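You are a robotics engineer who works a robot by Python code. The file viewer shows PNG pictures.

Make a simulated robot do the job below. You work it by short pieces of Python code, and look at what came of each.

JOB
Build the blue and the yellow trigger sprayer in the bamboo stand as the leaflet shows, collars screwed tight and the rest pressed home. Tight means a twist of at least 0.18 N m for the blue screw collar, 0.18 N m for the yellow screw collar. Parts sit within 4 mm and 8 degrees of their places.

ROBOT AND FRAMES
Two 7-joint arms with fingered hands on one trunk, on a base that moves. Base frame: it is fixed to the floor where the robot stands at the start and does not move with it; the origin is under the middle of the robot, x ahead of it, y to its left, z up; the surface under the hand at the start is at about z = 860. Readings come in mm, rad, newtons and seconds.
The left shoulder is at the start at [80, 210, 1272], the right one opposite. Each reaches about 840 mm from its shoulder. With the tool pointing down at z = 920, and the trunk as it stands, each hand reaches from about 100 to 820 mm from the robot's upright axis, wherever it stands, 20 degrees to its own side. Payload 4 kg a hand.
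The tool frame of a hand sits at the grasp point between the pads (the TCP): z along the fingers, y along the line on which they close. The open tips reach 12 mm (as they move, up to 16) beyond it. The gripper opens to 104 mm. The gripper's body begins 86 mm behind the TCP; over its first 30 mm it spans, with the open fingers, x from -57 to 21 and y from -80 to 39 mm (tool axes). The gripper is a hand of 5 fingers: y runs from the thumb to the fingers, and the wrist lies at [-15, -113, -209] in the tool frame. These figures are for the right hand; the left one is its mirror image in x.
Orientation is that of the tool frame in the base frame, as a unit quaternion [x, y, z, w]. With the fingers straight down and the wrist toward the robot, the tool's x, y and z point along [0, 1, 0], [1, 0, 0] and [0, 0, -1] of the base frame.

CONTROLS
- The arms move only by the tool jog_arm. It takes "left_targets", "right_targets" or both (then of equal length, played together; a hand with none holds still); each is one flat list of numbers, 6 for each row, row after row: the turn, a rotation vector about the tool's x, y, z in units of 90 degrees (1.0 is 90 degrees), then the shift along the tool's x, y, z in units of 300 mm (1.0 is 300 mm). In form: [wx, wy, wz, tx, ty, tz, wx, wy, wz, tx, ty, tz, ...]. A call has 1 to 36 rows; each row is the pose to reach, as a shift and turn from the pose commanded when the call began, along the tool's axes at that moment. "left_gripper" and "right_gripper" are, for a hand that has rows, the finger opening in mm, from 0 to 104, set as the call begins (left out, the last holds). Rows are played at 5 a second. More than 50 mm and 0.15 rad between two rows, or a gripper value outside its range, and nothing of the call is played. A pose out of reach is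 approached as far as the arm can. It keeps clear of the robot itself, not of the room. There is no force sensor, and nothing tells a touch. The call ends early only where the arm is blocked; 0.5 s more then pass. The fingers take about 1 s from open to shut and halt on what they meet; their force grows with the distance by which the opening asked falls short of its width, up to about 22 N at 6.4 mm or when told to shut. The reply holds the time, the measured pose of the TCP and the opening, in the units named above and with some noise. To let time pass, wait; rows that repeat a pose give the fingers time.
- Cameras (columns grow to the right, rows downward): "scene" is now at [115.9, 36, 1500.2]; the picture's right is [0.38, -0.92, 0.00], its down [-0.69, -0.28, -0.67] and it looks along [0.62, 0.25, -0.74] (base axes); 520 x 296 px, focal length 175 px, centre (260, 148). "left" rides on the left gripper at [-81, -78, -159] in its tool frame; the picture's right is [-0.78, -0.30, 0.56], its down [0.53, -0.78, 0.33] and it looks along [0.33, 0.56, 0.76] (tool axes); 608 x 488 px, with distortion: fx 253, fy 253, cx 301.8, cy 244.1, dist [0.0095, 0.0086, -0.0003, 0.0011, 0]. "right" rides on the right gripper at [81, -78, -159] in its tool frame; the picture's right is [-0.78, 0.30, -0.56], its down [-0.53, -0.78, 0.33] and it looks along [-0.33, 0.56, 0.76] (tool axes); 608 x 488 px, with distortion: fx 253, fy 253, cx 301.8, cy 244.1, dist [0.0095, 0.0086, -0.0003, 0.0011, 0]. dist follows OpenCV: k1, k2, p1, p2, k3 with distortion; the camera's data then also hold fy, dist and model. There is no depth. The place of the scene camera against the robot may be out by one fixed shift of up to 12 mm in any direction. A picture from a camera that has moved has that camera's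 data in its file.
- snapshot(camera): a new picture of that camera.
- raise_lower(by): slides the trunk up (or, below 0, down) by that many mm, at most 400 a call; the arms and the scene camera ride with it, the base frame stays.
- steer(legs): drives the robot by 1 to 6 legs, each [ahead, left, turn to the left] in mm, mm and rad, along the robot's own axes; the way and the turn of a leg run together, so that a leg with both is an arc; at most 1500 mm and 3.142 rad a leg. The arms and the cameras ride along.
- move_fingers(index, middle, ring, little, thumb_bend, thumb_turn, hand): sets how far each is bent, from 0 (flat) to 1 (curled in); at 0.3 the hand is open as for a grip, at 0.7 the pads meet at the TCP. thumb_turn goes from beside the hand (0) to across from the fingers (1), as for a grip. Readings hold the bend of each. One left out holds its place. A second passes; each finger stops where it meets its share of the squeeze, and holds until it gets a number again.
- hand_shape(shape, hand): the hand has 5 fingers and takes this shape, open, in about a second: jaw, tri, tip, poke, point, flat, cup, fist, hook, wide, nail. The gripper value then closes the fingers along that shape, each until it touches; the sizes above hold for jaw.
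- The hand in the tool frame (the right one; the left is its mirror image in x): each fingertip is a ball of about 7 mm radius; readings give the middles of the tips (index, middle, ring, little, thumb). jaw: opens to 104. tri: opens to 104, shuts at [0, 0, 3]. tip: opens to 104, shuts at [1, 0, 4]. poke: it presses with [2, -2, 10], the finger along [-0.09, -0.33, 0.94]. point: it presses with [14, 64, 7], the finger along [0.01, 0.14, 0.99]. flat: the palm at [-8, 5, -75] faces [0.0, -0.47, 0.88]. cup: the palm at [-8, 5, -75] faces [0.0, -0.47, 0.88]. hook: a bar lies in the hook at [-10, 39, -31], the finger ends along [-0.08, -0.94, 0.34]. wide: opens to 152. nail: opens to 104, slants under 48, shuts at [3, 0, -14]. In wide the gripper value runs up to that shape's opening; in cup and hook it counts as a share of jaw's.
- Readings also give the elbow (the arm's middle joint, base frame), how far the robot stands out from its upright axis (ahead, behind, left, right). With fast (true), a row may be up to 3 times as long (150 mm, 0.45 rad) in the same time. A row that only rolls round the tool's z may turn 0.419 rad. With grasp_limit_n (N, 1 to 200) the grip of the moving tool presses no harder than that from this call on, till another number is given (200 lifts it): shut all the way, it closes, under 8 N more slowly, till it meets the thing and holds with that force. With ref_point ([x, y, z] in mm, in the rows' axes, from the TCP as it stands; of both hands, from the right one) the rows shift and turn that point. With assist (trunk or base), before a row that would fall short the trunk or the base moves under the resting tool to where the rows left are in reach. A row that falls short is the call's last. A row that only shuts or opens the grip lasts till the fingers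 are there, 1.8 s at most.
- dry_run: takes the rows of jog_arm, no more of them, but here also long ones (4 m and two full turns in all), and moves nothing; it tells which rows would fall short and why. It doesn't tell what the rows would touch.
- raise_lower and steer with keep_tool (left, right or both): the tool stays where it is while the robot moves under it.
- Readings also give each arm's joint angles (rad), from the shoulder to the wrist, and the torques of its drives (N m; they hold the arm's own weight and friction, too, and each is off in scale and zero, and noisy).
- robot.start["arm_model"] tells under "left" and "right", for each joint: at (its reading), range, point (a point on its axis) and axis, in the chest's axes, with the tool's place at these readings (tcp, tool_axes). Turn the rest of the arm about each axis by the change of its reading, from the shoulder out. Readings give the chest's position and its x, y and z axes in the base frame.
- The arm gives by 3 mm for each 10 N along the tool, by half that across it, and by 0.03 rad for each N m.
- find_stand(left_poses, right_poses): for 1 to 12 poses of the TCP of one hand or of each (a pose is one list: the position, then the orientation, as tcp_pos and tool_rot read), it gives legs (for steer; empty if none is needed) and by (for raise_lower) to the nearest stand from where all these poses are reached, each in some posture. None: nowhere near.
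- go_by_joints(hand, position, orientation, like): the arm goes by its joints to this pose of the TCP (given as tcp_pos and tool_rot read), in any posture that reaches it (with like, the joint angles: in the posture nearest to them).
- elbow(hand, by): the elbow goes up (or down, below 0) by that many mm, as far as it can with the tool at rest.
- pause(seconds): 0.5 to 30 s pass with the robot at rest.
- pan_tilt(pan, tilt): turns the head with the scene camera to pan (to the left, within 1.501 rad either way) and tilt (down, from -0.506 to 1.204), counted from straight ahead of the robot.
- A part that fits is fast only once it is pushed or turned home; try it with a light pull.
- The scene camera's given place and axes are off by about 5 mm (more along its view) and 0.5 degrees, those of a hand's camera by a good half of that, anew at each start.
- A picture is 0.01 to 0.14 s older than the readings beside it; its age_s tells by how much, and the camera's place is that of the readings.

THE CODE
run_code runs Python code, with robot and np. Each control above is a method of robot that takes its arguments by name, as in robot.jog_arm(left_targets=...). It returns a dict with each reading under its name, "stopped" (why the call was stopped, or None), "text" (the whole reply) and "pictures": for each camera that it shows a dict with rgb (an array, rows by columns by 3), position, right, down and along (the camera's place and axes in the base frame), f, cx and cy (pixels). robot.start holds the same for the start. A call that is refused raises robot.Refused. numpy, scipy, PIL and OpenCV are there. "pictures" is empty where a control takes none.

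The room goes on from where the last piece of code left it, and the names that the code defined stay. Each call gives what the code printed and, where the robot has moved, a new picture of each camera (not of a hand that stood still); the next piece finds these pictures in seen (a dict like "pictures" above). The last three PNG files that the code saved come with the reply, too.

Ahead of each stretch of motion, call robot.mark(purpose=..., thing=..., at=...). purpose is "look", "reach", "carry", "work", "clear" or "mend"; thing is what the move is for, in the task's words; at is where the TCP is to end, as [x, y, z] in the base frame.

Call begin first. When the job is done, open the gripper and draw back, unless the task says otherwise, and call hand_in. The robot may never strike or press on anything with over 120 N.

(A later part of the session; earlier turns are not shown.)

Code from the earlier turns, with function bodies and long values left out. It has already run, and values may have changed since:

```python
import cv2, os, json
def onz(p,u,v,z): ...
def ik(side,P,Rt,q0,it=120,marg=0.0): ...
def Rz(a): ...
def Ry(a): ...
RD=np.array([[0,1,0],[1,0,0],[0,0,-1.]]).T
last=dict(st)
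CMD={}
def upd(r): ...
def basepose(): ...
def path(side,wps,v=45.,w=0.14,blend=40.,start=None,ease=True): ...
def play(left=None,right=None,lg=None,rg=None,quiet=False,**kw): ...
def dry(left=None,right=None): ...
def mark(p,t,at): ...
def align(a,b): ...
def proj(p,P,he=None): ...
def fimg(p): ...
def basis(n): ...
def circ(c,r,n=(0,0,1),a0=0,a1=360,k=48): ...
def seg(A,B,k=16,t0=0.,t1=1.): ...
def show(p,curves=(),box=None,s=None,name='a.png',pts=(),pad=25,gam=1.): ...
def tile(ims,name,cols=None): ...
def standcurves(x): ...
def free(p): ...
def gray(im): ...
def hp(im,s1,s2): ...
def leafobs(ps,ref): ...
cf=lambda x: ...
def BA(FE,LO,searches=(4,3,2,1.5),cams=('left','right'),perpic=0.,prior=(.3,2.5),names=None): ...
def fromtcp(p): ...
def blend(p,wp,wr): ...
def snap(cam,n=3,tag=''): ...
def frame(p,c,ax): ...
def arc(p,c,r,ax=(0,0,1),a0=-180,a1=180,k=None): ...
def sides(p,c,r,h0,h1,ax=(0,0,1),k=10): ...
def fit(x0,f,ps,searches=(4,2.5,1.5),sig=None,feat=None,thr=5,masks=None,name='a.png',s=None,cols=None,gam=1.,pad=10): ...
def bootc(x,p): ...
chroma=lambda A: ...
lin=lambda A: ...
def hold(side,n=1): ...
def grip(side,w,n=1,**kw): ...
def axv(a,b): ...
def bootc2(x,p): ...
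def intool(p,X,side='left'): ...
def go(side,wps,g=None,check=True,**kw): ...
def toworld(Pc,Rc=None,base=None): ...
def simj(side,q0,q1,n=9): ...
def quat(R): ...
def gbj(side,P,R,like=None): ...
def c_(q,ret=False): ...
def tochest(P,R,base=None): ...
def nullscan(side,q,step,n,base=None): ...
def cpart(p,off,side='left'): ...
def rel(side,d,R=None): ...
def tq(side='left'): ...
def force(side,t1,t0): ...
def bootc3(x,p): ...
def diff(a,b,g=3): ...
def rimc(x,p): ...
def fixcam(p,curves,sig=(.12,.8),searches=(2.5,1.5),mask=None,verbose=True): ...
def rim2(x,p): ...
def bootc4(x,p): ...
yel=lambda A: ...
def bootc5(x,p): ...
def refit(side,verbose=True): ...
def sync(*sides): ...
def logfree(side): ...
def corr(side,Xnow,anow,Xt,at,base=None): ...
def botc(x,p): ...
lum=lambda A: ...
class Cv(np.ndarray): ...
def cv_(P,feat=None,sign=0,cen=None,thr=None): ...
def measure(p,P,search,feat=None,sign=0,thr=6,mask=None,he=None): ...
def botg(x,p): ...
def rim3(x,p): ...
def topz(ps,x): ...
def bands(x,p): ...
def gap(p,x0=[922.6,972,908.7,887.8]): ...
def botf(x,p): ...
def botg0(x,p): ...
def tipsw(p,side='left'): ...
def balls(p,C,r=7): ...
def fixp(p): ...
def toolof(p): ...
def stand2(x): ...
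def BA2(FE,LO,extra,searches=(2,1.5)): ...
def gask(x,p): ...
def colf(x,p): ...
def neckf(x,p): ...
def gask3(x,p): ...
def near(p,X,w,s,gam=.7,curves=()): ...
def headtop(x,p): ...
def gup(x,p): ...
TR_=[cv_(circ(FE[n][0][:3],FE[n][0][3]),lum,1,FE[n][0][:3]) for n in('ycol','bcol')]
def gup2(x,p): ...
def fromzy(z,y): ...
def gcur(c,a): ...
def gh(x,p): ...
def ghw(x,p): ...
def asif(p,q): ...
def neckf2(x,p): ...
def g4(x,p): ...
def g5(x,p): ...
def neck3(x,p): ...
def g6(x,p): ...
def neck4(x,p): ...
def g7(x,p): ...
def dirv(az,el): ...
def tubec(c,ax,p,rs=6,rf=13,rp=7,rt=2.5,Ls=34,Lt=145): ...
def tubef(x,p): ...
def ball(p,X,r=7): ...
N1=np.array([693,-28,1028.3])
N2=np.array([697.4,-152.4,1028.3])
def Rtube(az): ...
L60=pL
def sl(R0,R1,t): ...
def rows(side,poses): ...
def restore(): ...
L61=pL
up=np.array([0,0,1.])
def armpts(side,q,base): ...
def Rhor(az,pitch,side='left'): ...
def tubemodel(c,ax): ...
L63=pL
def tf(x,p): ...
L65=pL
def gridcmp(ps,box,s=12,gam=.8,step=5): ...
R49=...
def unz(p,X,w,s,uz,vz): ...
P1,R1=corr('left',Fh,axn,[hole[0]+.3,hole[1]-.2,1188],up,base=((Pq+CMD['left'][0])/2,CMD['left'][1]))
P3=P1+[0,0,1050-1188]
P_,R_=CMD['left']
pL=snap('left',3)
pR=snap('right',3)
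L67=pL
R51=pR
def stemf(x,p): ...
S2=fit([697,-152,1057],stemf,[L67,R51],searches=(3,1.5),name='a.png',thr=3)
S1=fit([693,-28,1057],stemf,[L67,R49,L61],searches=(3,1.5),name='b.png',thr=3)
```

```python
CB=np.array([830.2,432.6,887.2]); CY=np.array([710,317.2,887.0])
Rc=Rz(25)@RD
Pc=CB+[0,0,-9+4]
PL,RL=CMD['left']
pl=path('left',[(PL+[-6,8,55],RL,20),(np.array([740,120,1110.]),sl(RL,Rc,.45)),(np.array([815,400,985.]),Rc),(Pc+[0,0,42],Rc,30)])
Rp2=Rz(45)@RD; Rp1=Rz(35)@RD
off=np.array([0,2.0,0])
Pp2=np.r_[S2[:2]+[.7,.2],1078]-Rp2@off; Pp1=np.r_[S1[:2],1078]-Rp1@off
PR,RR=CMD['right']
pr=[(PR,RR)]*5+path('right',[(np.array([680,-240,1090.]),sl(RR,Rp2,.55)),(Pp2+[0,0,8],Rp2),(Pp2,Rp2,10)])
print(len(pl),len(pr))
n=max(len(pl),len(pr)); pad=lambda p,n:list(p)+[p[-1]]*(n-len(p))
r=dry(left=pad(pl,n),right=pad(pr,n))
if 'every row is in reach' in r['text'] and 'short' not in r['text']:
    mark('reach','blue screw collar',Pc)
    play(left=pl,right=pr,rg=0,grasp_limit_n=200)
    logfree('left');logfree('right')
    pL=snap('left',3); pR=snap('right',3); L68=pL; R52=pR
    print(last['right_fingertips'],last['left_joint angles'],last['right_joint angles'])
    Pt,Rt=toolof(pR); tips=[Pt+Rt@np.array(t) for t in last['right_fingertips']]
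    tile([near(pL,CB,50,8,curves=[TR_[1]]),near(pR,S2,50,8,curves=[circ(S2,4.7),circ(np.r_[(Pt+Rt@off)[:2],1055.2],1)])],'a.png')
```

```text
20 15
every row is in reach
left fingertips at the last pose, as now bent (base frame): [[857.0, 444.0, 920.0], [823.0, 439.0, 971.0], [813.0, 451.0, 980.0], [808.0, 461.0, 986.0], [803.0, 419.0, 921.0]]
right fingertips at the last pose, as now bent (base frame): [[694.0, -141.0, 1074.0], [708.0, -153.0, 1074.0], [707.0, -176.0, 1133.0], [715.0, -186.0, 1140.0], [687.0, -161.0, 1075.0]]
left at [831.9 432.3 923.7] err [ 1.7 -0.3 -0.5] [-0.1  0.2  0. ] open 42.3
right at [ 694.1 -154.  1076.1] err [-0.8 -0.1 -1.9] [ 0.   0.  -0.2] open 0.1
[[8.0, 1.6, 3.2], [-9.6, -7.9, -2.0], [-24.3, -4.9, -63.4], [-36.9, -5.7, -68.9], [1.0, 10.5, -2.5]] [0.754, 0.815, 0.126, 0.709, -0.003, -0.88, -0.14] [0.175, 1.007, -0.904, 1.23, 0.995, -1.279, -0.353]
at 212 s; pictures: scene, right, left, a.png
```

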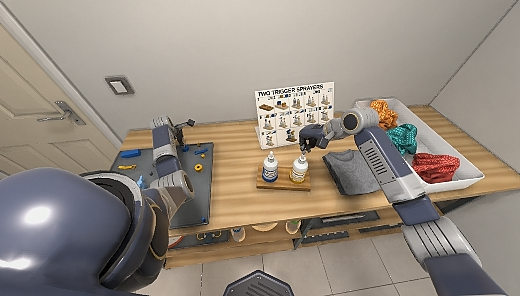

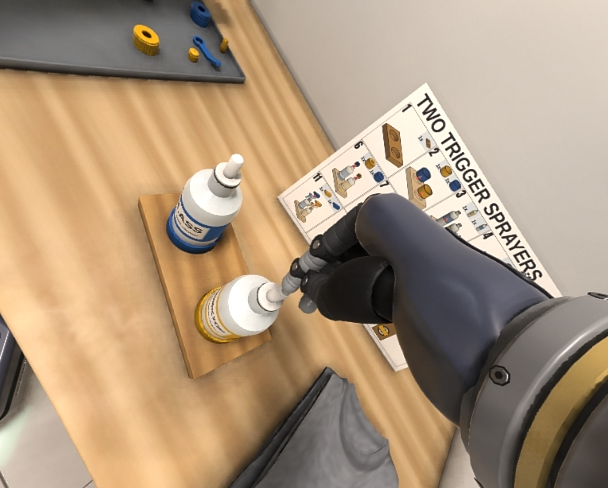

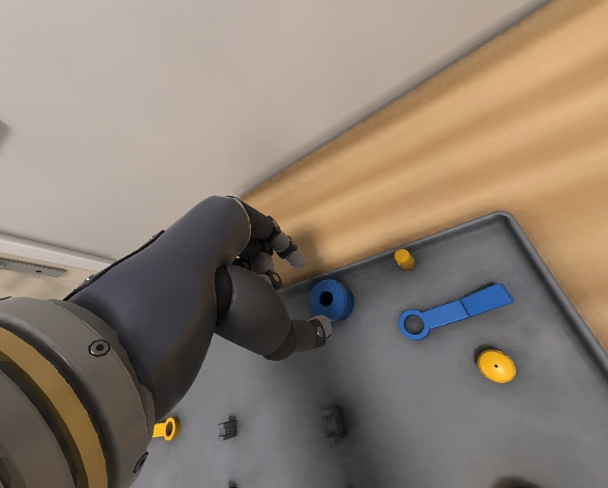

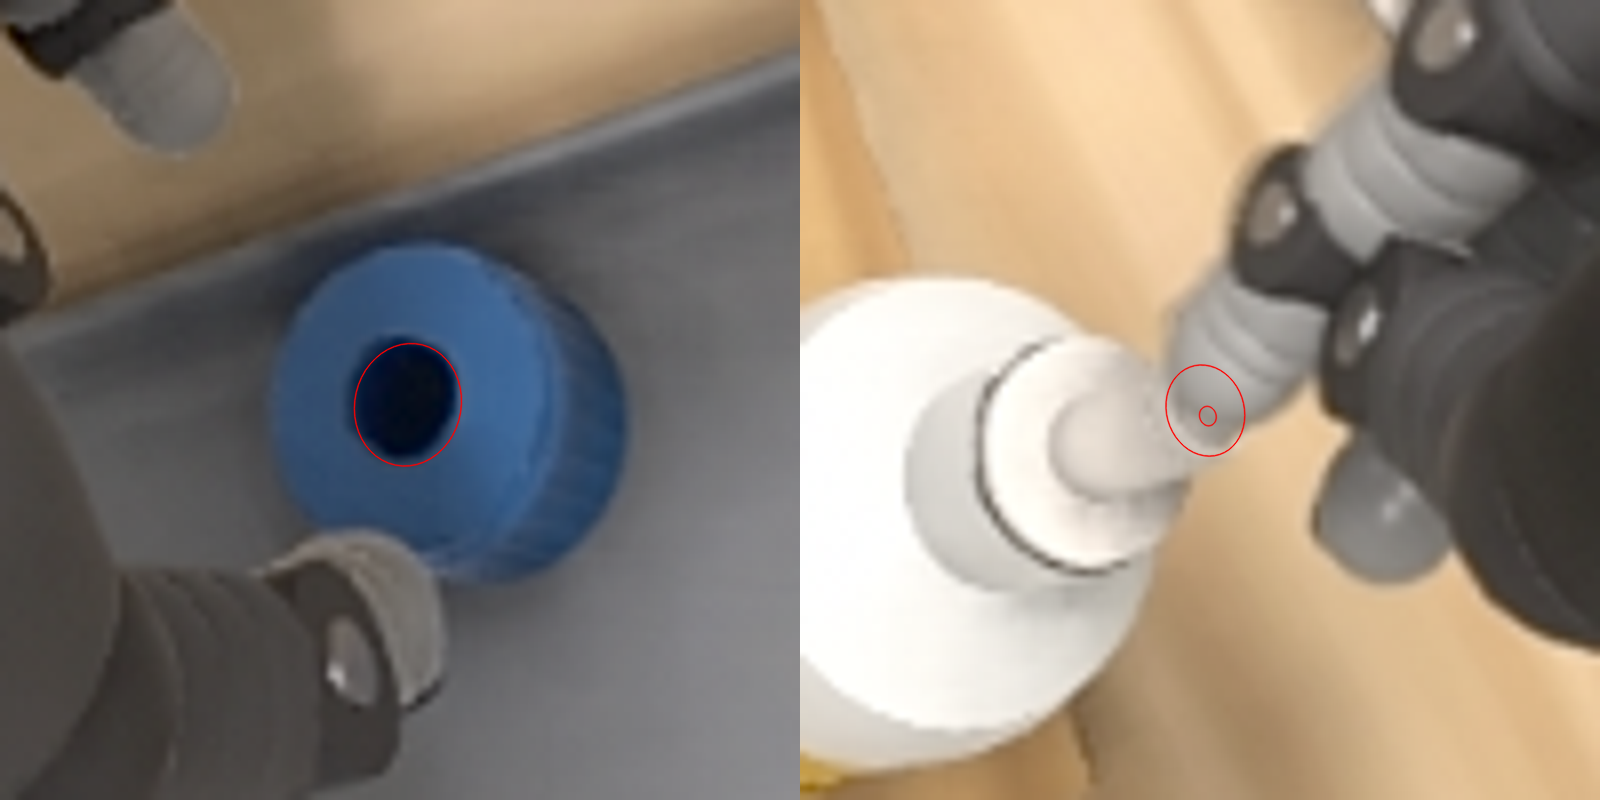

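```python
A=(L68,CB,50,8)
for q_ in [(100,310),(400,188),(750,68)]:
    for z in (872,876):
        X=onz(*unz(*A,*q_),z); print(q_,z,X,(X-CB)@dirv(12.9,0))
for q_ in [(150,370),(700,170)]:
    X=onz(*unz(*A,*q_),865.5); print('foot',X,(X-CB)@dirv(12.9,0))
x=fit([*CB,6.6,17.6,21.5],colf,[L68,L65,L63],searches=(3,1.5),name='a.png',sig=[3,3,1,1,1,1])
```

```text
(100, 310) 872 [847.2 487.3 872. ] 28.74135867895211
(100, 310) 876 [846.2 484.2 876. ] 27.09131622283722
(400, 188) 872 [859.3 442.3 872. ] 30.575391775171486
(400, 188) 876 [858.1 440.1 876. ] 28.89091571610754
(750, 68) 872 [868.8 397.7 872. ] 29.86698856666515
(750, 68) 876 [867.4 396.4 876. ] 28.19581263553225
foot [840.2 483.1 865.5] 20.984312387772352
foot [859.5 406.4 865.5] 22.7266451758329
fit [831.2 433.2 886.7   6.6  17.7  21.5] sd [0.2 0.2 0.2 0.1 0.1 0.2] med 0.16 n 289
at 212 s; pictures: a.png
```

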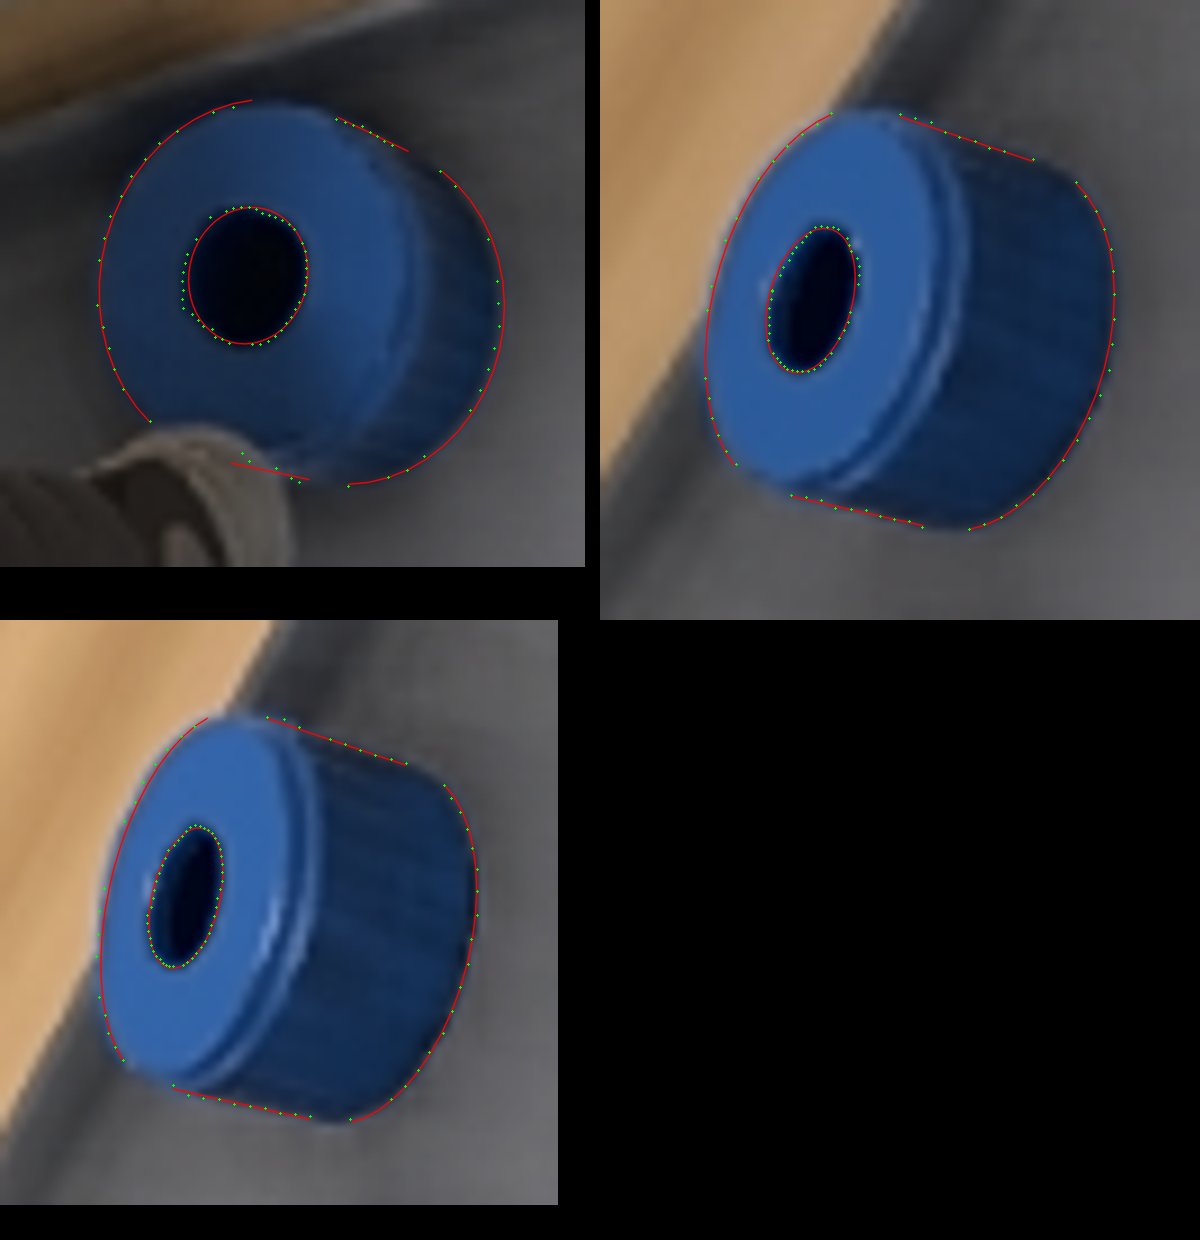

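```python
CB=np.array(x[:3]); U=dirv(12.9,0); V=dirv(102.9,0)
def redness(A): 
    A=A.astype(float); return (A[...,0]-A[...,2])/(A.sum(-1)+10)*400
for z in (870,873,876,879):
    o=[]
    for p in (L68,L65,L63,L60):
        # outer edge of the rim: wood/grey transition
        vals=[]
        for v in (-55,-45,45,55):
            us=np.arange(10,60,.25); P=CB[None,:]*[1,1,0]+[0,0,z]+np.outer(us,U)+v*V
            q=proj(p,P).astype(np.float32); f=cv2.remap(redness(p['rgb']).astype(np.float32),q[None,:,0],q[None,:,1],cv2.INTER_LINEAR)[0]
            g=np.gradient(f); vals.append(us[np.argmax(g)])
        o.append(vals)
    print(z,o)
```

```text
870 [[np.float64(29.75), np.float64(30.0), np.float64(30.75), np.float64(31.0)], [np.float64(33.5), np.float64(33.5), np.float64(33.5), np.float64(32.75)], [np.float64(35.5), np.float64(36.0), np.float64(35.0), np.float64(35.5)], [np.float64(35.25), np.float64(35.25), np.float64(34.0), np.float64(35.75)]]
873 [[np.float64(28.25), np.float64(28.5), np.float64(29.25), np.float64(29.0)], [np.float64(29.0), np.float64(29.5), np.float64(28.25), np.float64(28.75)], [np.float64(30.5), np.float64(30.25), np.float64(29.75), np.float64(30.0)], [np.float64(30.5), np.float64(30.25), np.float64(29.0), np.float64(29.5)]]
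876 [[np.float64(27.5), np.float64(27.5), np.float64(28.5), np.float64(28.25)], [np.float64(25.5), np.float64(25.5), np.float64(25.0), np.float64(25.0)], [np.float64(26.0), np.float64(25.25), np.float64(25.5), np.float64(25.5)], [np.float64(25.0), np.float64(25.75), np.float64(24.25), np.float64(23.0)]]
879 [[np.float64(26.0), np.float64(26.25), np.float64(26.75), np.float64(36.75)], [np.float64(22.0), np.float64(21.75), np.float64(21.25), np.float64(21.25)], [np.float64(20.75), np.float64(20.75), np.float64(20.25), np.float64(20.5)], [np.float64(19.75), np.float64(20.0), np.float64(19.25), np.float64(18.25)]]
at 212 s; pictures: none, as the robot has not moved
```

```python
upd(robot.hand_shape(shape='tri',hand='left'))
Rc=Rz(22)@Ry(-2.5)@RD
print('thumb/finger heights',(Rc@[0,-25,3])[2],(Rc@[0,23,4.4])[2])
Pc=np.r_[CB[:2],0]-Rc@np.array([0,0,3.7])*[1,1,0]; Pc[2]=882.0-(Rc@[0,23,4.4])[2]
print(Pc)
PR,RR=CMD['right']
Pp=np.r_[S2[:2]+[.5,.2],0]-Rp2@np.array([0,2,0])
zs=[1078,1076,1073,1070,1067,1064,1061,1058,1055.5]
pr=[(np.r_[Pp[:2],z],Rp2) for z in zs]
pl=path('left',[(Pc+[0,0,14],Rc,6),(Pc,Rc,4)])
print(len(pl),len(pr))
mark('work','dip tube',pr[-1][0])
t0=tq('right'); tl=tq('left')
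play(left=pl,right=pr,lg=46,rg=3)
print('F right',force('right',tq('right'),t0),'F left',force('left',tq('left'),tl))
print(last['right_fingertips'],last['left_fingertips'])
pL=snap('left',3); pR=snap('right',3); L69=pL
tile([near(pL,CB,50,8,curves=[circ(CB,6.6)]),near(pR,S2,50,8,curves=[circ(S2,4.7)])],'a.png')
```

```text
thumb/finger heights -4.0876293488789734 -3.3925662655574467
[831.  433.2 885.4]
9 9
left at [831. 433. 887.] err [-0.  -0.2  1.6] [0. 0. 0.] open 45.0
right at [ 695.2 -153.7 1058.7] err [0.5 0.2 3.2] [ 0.3 -0.2 -0.2] open 0.1
F right [ 3.2  0.5 -6.9] F left [ 1.7 -0.6 -2.4]
[[8.6, 0.7, 2.4], [-10.2, -4.9, -2.5], [-25.2, -7.1, -54.9], [-36.8, -8.5, -62.2], [1.2, 10.7, -3.2]] [[-8.7, 30.4, 3.7], [8.5, 29.6, 4.0], [24.8, -7.1, -55.0], [36.0, -8.2, -61.8], [0.4, -30.6, 2.8]]
at 217 s; pictures: scene, right, left, a.png
```

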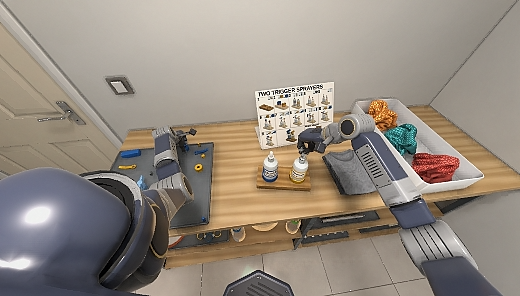

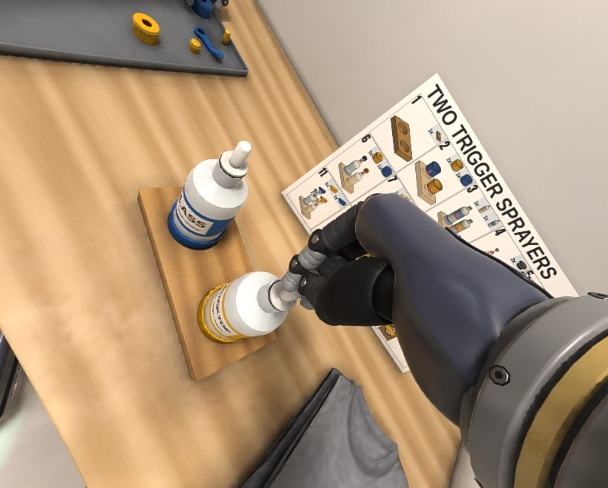

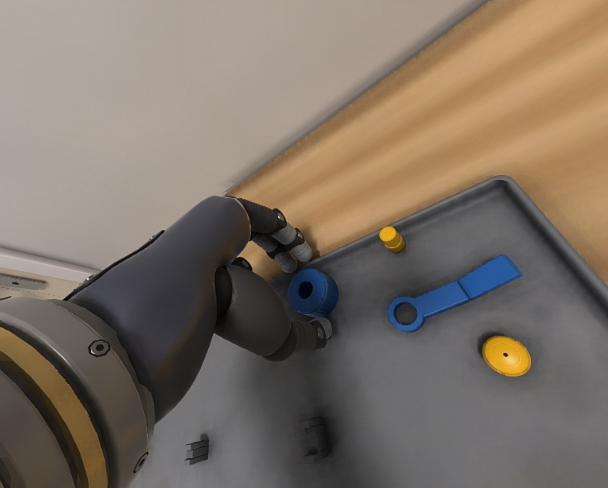

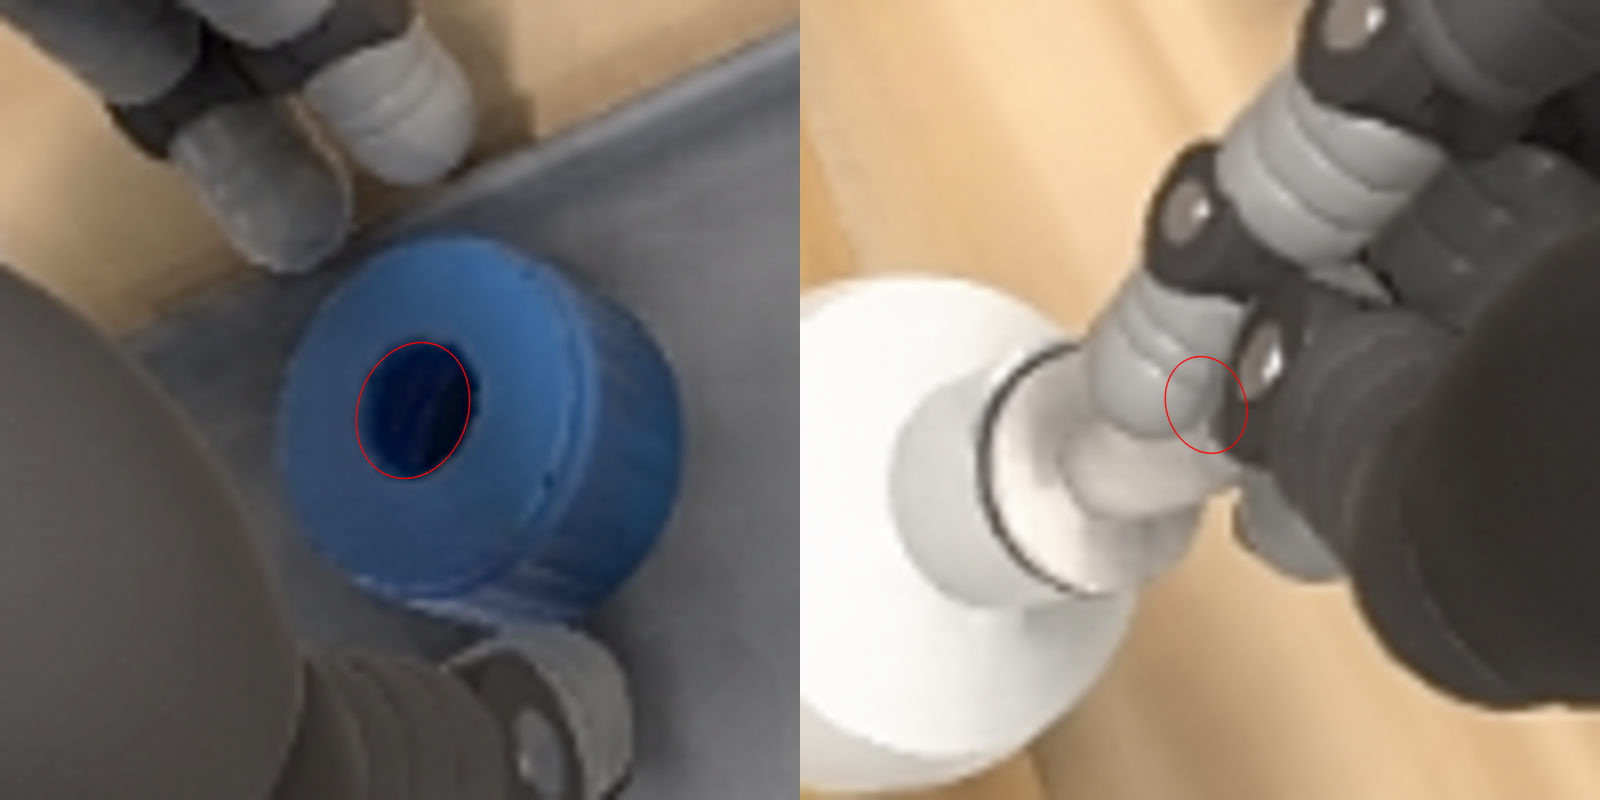

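```python
PR,RR=CMD['right']; PL,RL=CMD['left']
pr=[(PR+[0,0,-d],RR) for d in (2,4,5.5,5.5)]
pl=[(PL+[0,0,0.8],RL)]*4
play(left=pl,right=pr,lg=0,grasp_limit_n=15)
print('F right',force('right',tq('right'),t0),'F left',force('left',tq('left'),tl))
print(last['right_fingertips'],last['left_fingertips'])
pL=snap('left',3); pR=snap('right',3); L70=pL
tile([near(pL,CB,50,8,curves=[circ(CB,6.6)]),near(pR,S2,50,8,curves=[circ(S2,4.7)])],'a.png')
```

```text
left at [831.2 432.5 887.1] err [ 0.2 -0.7  0.9] [0. 0. 0.] open 26.7
right at [ 695.3 -153.2 1059. ] err [0.6 0.7 9. ] [ 0.1 -0.6 -0.2] open 0.1
F right [  6.8   1.  -19. ] F left [ 2.8  0.5 -2.8]
[[9.0, 2.3, 1.6], [-10.4, -3.8, -2.1], [-25.2, -7.1, -54.9], [-36.8, -8.5, -62.2], [1.2, 10.7, -3.2]] [[-9.2, 19.9, 3.6], [9.7, 22.3, 3.9], [24.4, -5.9, -64.2], [35.7, -6.7, -69.1], [-1.5, -20.2, 2.6]]
at 219 s; pictures: scene, left, a.png
```

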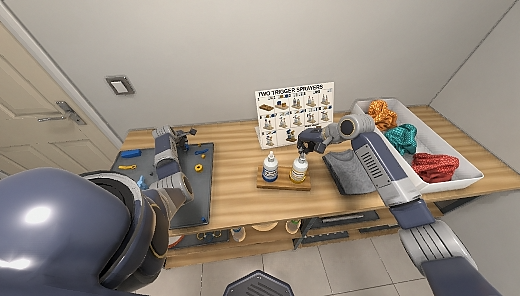

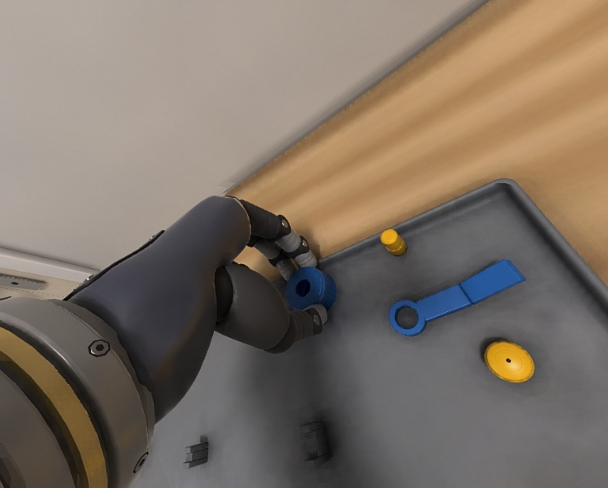

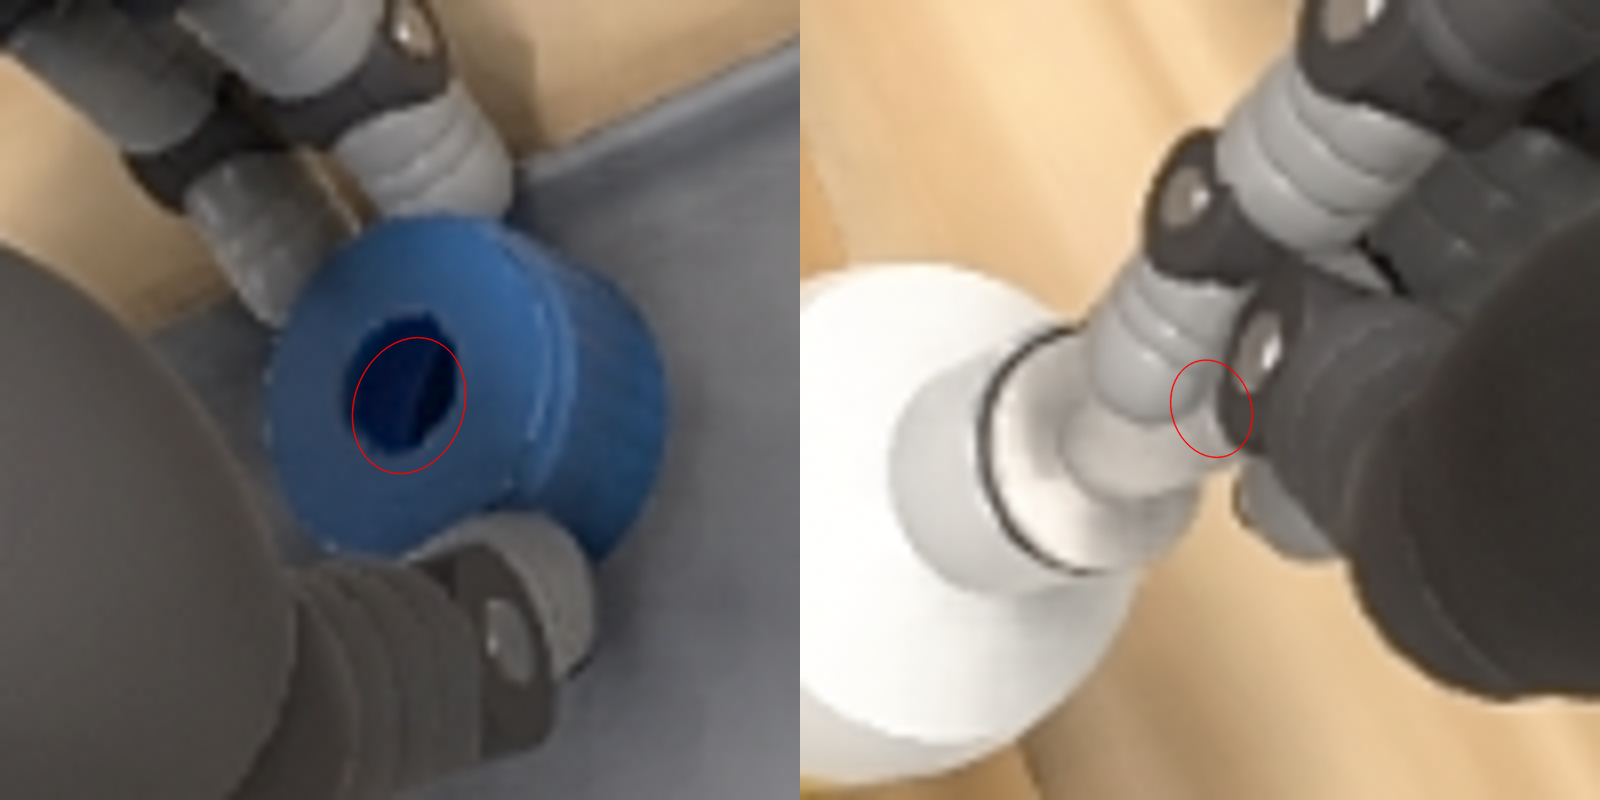

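```python
PR,RR=CMD['right']; PL,RL=CMD['left']
d_t=Rp2.T@(S2-PR); d_t[2]=0
Pq=np.r_[S1[:2],0]-Rp1@d_t
pr=path('right',[(PR+[0,0,32],RR,14),(np.r_[Pq[:2],1082],Rp1),(np.r_[Pq[:2],1064],Rp1,9)],blend=15)+[(np.r_[Pq[:2],z],Rp1) for z in (1060,1056,1052.5,1050,1050)]
pl=[(PL,RL)]*(len(pr)-6)+path('left',[(PL+[-3,-1,40],RL,8)])
print(len(pl),len(pr))
mark('work','dip tube',pr[-1][0])
play(left=pl,right=pr)
print('F right',force('right',tq('right'),t0))
print(last['right_fingertips'],last['left_fingertips'])
pL=snap('left',3); pR=snap('right',3); L71=pL
Pt,Rt=toolof(pL); Ch=Pt+[0,0,0]
tile([near(pL,Ch,50,8),near(pR,S1,50,8,curves=[circ(S1,4.7)])],'a.png')
```

```text
15 14
left at [827.7 431.9 925.8] err [-0.3 -0.3 -0.4] [-0.1  0.1  0. ] open 26.1
right at [ 692.6  -26.  1058.7] err [0.6 2.5 8.7] [ 0.3 -0.4  0.4] open 1.5
F right [  5.4   0.7 -16.9]
[[8.0, 1.7, 2.3], [-10.4, -4.9, -3.9], [-25.2, -7.1, -54.9], [-36.8, -8.5, -62.2], [1.2, 10.3, -3.9]] [[-9.2, 21.4, 4.3], [9.7, 22.3, 3.9], [24.8, -5.1, -65.2], [36.9, -5.8, -69.7], [0.3, -20.3, 3.4]]
at 223 s; pictures: scene, right, left, a.png
```

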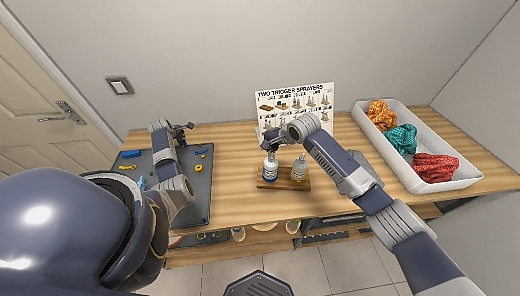

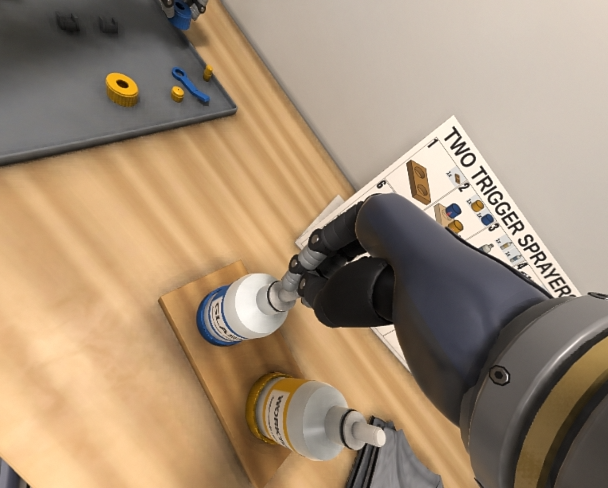

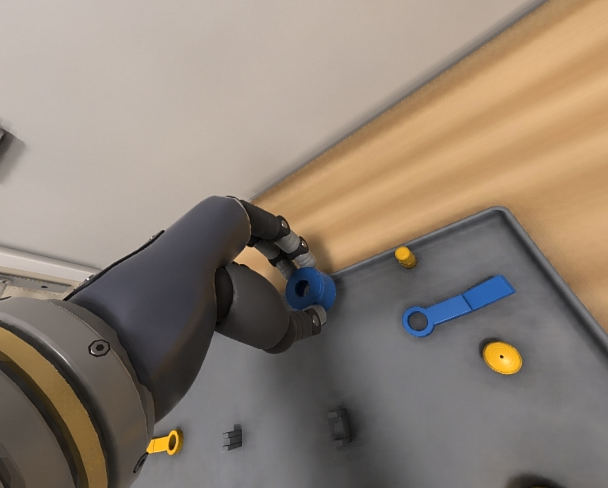

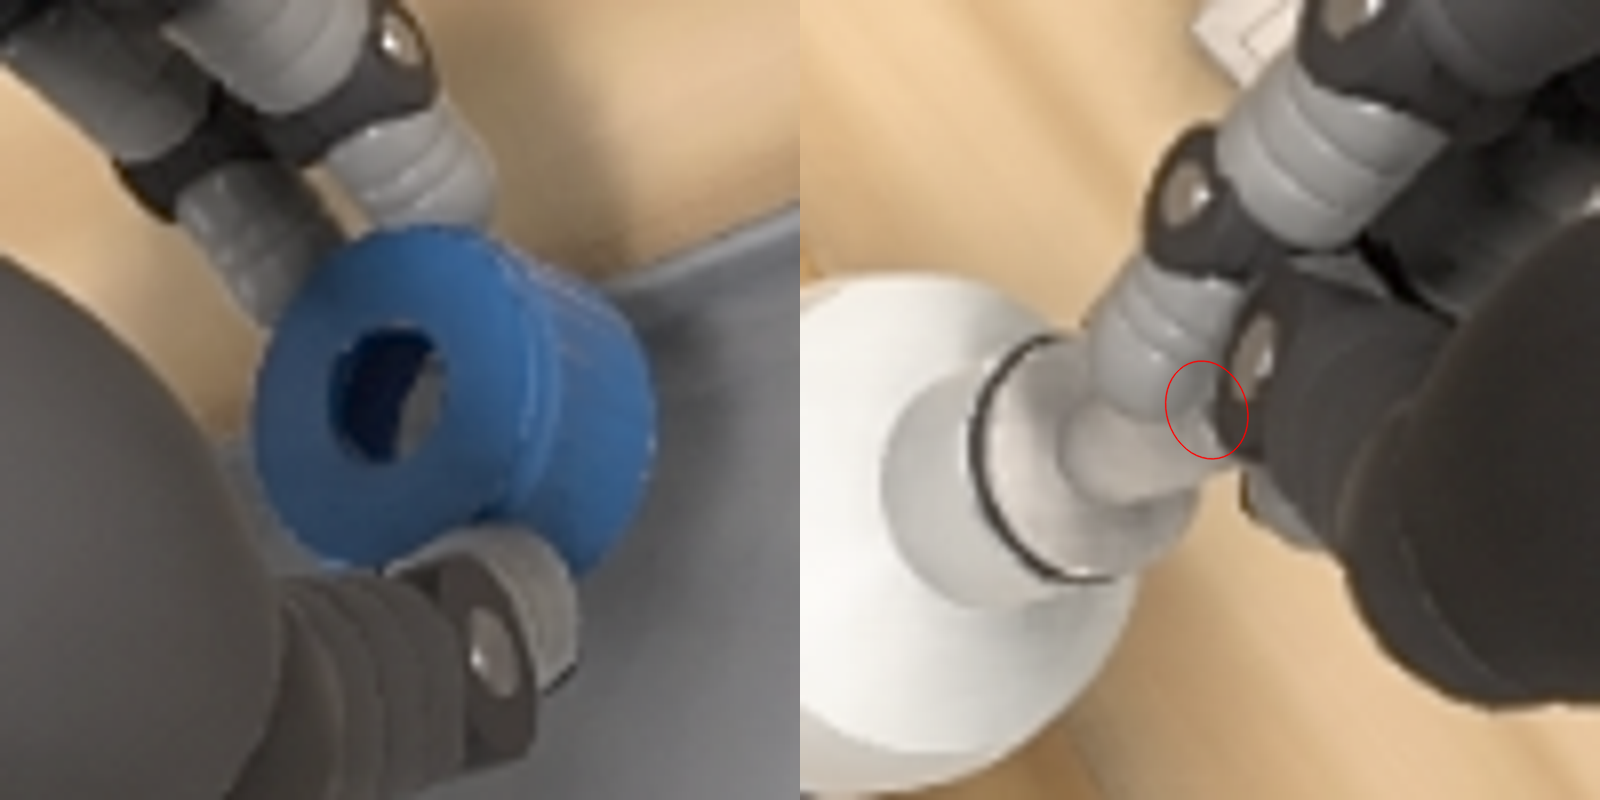

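```python
def colh(x,p):
    c=np.array(x[:3]); a=axv(x[3],x[4])
    return [cv_(arc(p,c,6.6,a),lum,1,c),arc(p,c-a*21.5,17.7,a,a0=-70,a1=70),arc(p,c-a*1.0,17.3,a,a0=110,a1=250)]+sides(p,c,17.7,-19.5,-3,a)
Pt,Rt=toolof(L71)
x=fit([*(Pt+[1,1,1]),0,0],colh,[L71],searches=(3,2,1.2),sig=[3,3,1.5,4,4],name='a.png')
c_t=Rt.T@(x[:3]-Pt); ac_t=Rt.T@axv(x[3],x[4]); print(c_t,ac_t)
Rh1=Rhor(25,15,'right'); Ph1=np.r_[N1[:2],958]-Rh1@np.array([0,0,2.0])
PR,RR=CMD['right']; PL,RL=CMD['left']
pr=path('right',[(PR+[-4,0,38],RR,15),(np.array([615,-50,1060.]),sl(RR,Rh1,.45)),(Ph1+[-88,-6,8],Rh1),(Ph1,Rh1,22)],blend=25)
def Rcol(psi): 
    R=Rz(psi)@RD; return align(R@ac_t,up)@R
def Pcol(psi,C): return np.array(C,float)-Rcol(psi)@c_t
Ctop=np.r_[S1[:2],1055+21.5+10]
pl=path('left',[(np.array([800,330,1040.]),sl(RL,Rcol(40),.3)),(np.array([705,20,1110.]),Rcol(40)),(Pcol(40,Ctop),Rcol(40),25)])
n=len(pr); pl=[(PL,RL)]*(n-len(pl))+pl
print(len(pl),len(pr))
Cs=np.r_[S1[:2],1038]
ex=[(Pcol(s,Cs),Rcol(s)) for s in (40,10,-20,-50,-80,-110,-140,-170)]
r=dry(left=pl+ex,right=pad(pr,n+len(ex)))
```

```text
fit [828.5 433.3 927.7  -1.7   0. ] sd [0.6 0.9 1.2 1.6 2.4] med 0.24 n 55
[ 0.7  1.6 -1.4] [ 0.  0. -1.]
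23 23
left hand would fall short: row 31 (row 31: joint 6, 7 at its end (1 is at the shoulder); short by 1.0 mm and 0.489 rad; another posture of the arm reaches the last pose; with assist the robot looks for a place from which the rows are in reach)
right hand would fall short: row 19, 20, 21, 22, 23, 24, 25, 26, 27, 28, 29, 30, 31 (row 19: joint 7 at its end (1 is at the shoulder); short by 9.0 mm and 0.035 rad; another posture of the arm reaches the last pose; with assist the robot looks for a place from which the rows are in reach)
left fingertips at the last pose, as now bent (base frame): [[672.0, -22.0, 1033.0], [674.0, -40.0, 1033.0], [704.0, -50.0, 1102.0], [708.0, -61.0, 1107.0], [715.0, -24.0, 1033.0]]
right fingertips at the last pose, as now bent (base frame): [[695.0, -28.0, 965.0], [683.0, -28.0, 950.0], [634.0, -48.0, 948.0], [625.0, -51.0, 940.0], [692.0, -40.0, 960.0]]
at 223 s; pictures: scene, a.png
```

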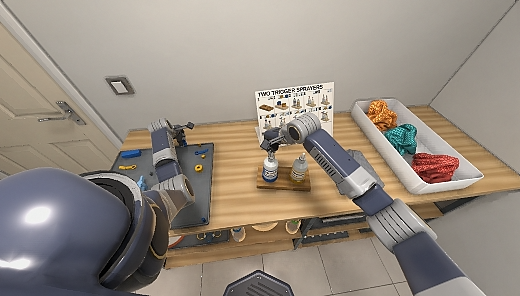

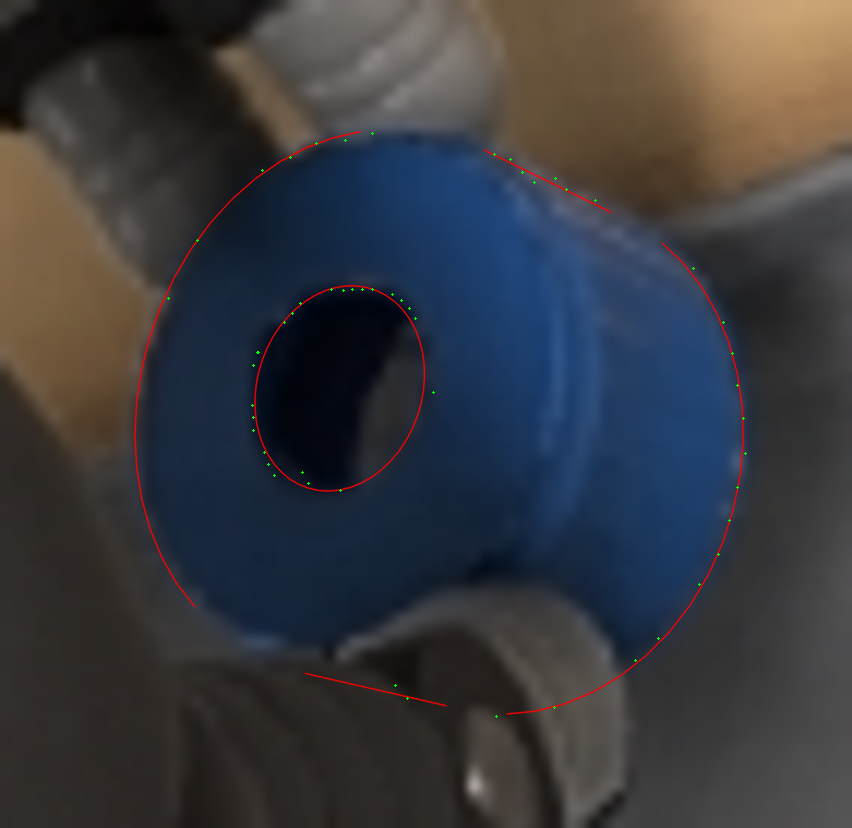

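```python
def track(side,poses,q0=None,base=None):
    q=np.array(last[side+'_joint angles'] if q0 is None else q0); b=base or basepose(); out=[]
    x,y,h,cz=b; Rb=Rz(h)
    for P,R in poses:
        q,e=ik(side,Rb.T@(np.array(P)-[x,y,cz])-np.array([5,2.6,0]),Rb.T@R,q,it=60,marg=0.02); out.append((q.copy(),e))
    return out
def dq(**kw):
    a={s+'_targets':rows(s,p if len(p)<=36 else [p[i] for i in np.linspace(0,len(p)-1,36).round().astype(int)]) for s,p in kw.items()}
    t=robot.dry_run(**a)['text']; return ' | '.join(l for l in t.split('\n') if 'fingertips at' not in l)
for az,pitch in [(25,15),(35,15),(40,15),(30,25),(40,25),(20,30),(10,15),(45,20)]:
    Rh1=Rhor(az,pitch,'right'); Ph1=np.r_[N1[:2],958]-Rh1@np.array([0,0,2.0])
    pr=path('right',[(PR+[-4,0,38],RR,15),(np.array([615,-50,1060.]),sl(RR,Rh1,.45)),(Ph1+[-88,-6,8],Rh1),(Ph1,Rh1,22)],blend=25)
    o=track('right',pr)
    print(az,pitch,np.round(o[-1][0],1),round(o[-1][1],3),armpts('right',o[-1][0],basepose())[3].round(),dq(right=pr)[:110])
```

```text
25 15 [-1.3  0.3  0.5  1.1 -1.6 -0.8  3. ] 0.07 [ 202. -172. 1064.] right hand would fall short: row 19, 20, 21, 22, 23 (row 19: joint 7 at its end (1 is at the shoulder); short 
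35 15 [ 1.8 -0.3 -2.5  1.1 -1.6 -0.5  3. ] 0.045 [ 189. -185. 1059.] right hand would fall short: row 19, 20, 21, 22 (row 19: joint 7 at its end (1 is at the shoulder); short by 2
40 15 [ 1.5 -0.7 -1.3  1.1 -1.1  0.3  1.7] 0.0 [ 194.  -44. 1133.] right hand would fall short: row 21, 22 (row 21: joint 3, 7 at its end (1 is at the shoulder); short by 22.0 m
30 25 [-0.3  0.4 -1.   1.1 -0.9 -1.   2.9] 0.0 [ 282. -263. 1077.] every row is in reach
40 25 [-0.1  0.4 -1.1  1.2 -0.9 -0.8  2.8] 0.0 [ 263. -284. 1071.] every row is in reach
20 30 [-0.5  0.5 -0.9  1.  -0.8 -1.3  2.9] 0.0 [ 308. -233. 1090.] every row is in reach
10 15 [-1.3  0.4  0.4  0.9 -1.5 -1.1  3. ] 0.157 [ 218. -151. 1073.] right hand would fall short: row 19, 20, 21, 22, 23, 24 (row 19: joint 7 at its end (1 is at the shoulder); sh
45 20 [ 1.5 -0.5 -1.7  1.2 -1.3  0.   2.2] 0.0 [ 177. -109. 1086.] every row is in reach
at 223 s; pictures: scene
```

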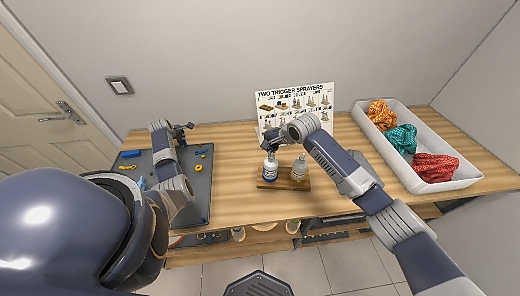

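```python
Rh1=Rhor(30,25,'right'); Ph1=np.r_[N1[:2],956]-Rh1@np.array([0,0,2.0])
pr=path('right',[(PR+[-4,0,38],RR,15),(np.array([615,-50,1060.]),sl(RR,Rh1,.45)),(Ph1+[-86,-5,10],Rh1),(Ph1,Rh1,22)],blend=25)
pl=path('left',[(np.array([800,330,1040.]),sl(RL,Rcol(40),.3)),(np.array([705,20,1110.]),Rcol(40)),(Pcol(40,Ctop),Rcol(40),25)])
n=len(pr)+1; pl=[(PL,RL)]*(n-len(pl))+pl
t=dq(left=pl+ex[:-1],right=pad(pr,n+len(ex)-1)); print(t,len(pl),len(pr))
if t.startswith('every row'):
    mark('carry','blue screw collar',pl[-1][0])
    play(left=pl[:3],right=pr[:3],quiet=True)
    play(left=pl[3:],right=pr[3:],rg=96)
    logfree('left');logfree('right')
    pL=snap('left',3); pR=snap('right',3); L72=pL; R53=pR
    print(last['right_fingertips'],last['left_joint angles'],last['right_joint angles'])
```

```text
every row is in reach 23 22
left at [ 691.5  -30.2 1085.1] err [-0.8 -1.2  0. ] [ 0.   0.2 -0.1] open 26.1
right at [691.6 -28.9 956. ] err [ 0.2  0.  -0.8] [-0.2 -0.1  0.4] open 96.6
[[8.6, 52.7, 5.4], [-8.6, 55.0, 4.0], [-25.2, -7.1, -54.9], [-36.8, -8.5, -62.2], [0.0, -56.0, 3.1]] [-0.234, 0.665, -0.202, 1.545, -0.585, -2.005, 1.084] [-0.332, 0.44, -0.958, 1.082, -0.935, -1.002, 2.901]
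at 230 s; pictures: scene, right, left
```

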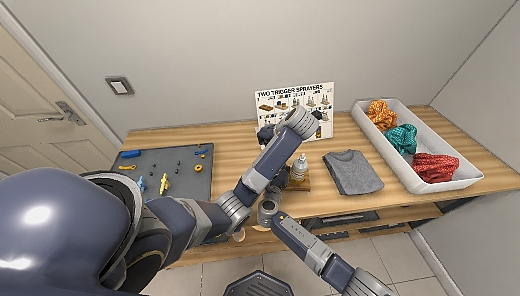

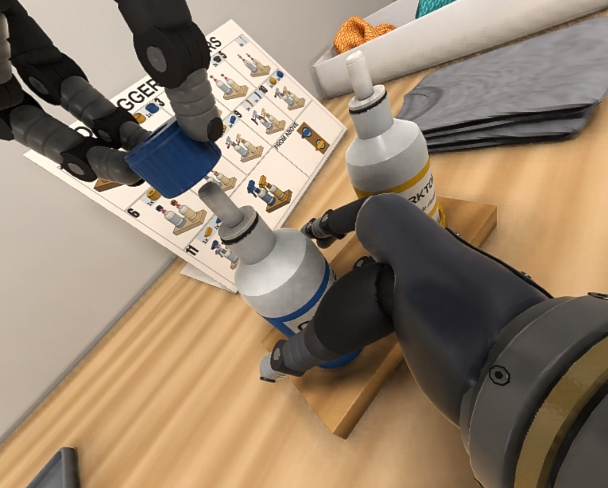

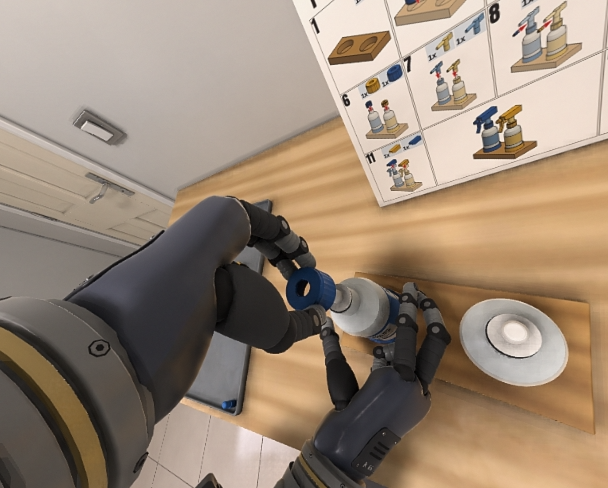

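```python
tr0=tq('right')
play(right=[CMD['right']]*2,rg=68,grasp_limit_n=200,quiet=True)
grip('right',0,n=2,grasp_limit_n=18)
print('F',force('right',tq('right'),tr0))
pL=snap('left',4); pR=snap('right',4); L73=pL; R54=pR
Pt,Rt=toolof(pL)
def colh2(x,p):
    c=np.array(x[:3]); a=axv(x[3],x[4])
    if p['cam']=='left': return colh(x,p)
    return [arc(p,c-a*21.5,17.7,a,a0=-80,a1=80),arc(p,c-a*2.2,17.7,a,a0=-70,a1=-10)]+sides(p,c,17.7,-20,-9,a)
xc=fit([*(Pt+Rt@c_t),0,0],colh2,[pL,pR],searches=(3,2,1.2),sig=[3,3,3,4,4],name='a.png',gam=.7)
def stemf2(x,p):
    c=np.array(x[:3]); a=axv(x[3],x[4])
    o=[cv_(s_,None,0,c) for s_ in sides(p,c,13.9,-46,-33,a,k=8)]+[cv_(arc(p,c-a*30.2,13.9,a,a0=-75,a1=75),lum,1,c)]
    if p['cam']=='right': o+=[cv_(s_,None,0,c) for s_ in sides(p,c,5.8,-20,-3,a,k=12)]+[cv_(arc(p,c,4.7,a,a0=110,a1=250))]
    else: o+=[cv_(s_,None,0,c) for s_ in sides(p,c,5.8,-22,-12,a,k=8)]
    return o
xs=fit([*S1,0,0],stemf2,[pL,pR],searches=(3,2,1.2),sig=[3,3,3,.7,.7],name='b.png',thr=3,gam=.7)
```

```text
right at [691.7 -28.9 955.8] err [ 0.3  0.  -0.9] [-0.2  0.   0.3] open 52.5
tips [[8.9, 33.2, 3.6], [-8.8, 33.2, 4.8], [-24.6, -7.3, -63.7], [-36.2, -7.4, -68.2], [0.2, -36.5, 2.9]]
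F [ 2.7  1.6 -0.8]
fit [ 691.9  -28.3 1086.3    1.3    2.2] sd [0.2 0.2 0.2 0.9 0.9] med 0.2 n 96
fit [ 692.4  -26.1 1056.2   -0.1    0.4] sd [0.4 0.2 0.1 0.7 0.5] med 0.22 n 81
at 233 s; pictures: scene, right, a.png, b.png
```

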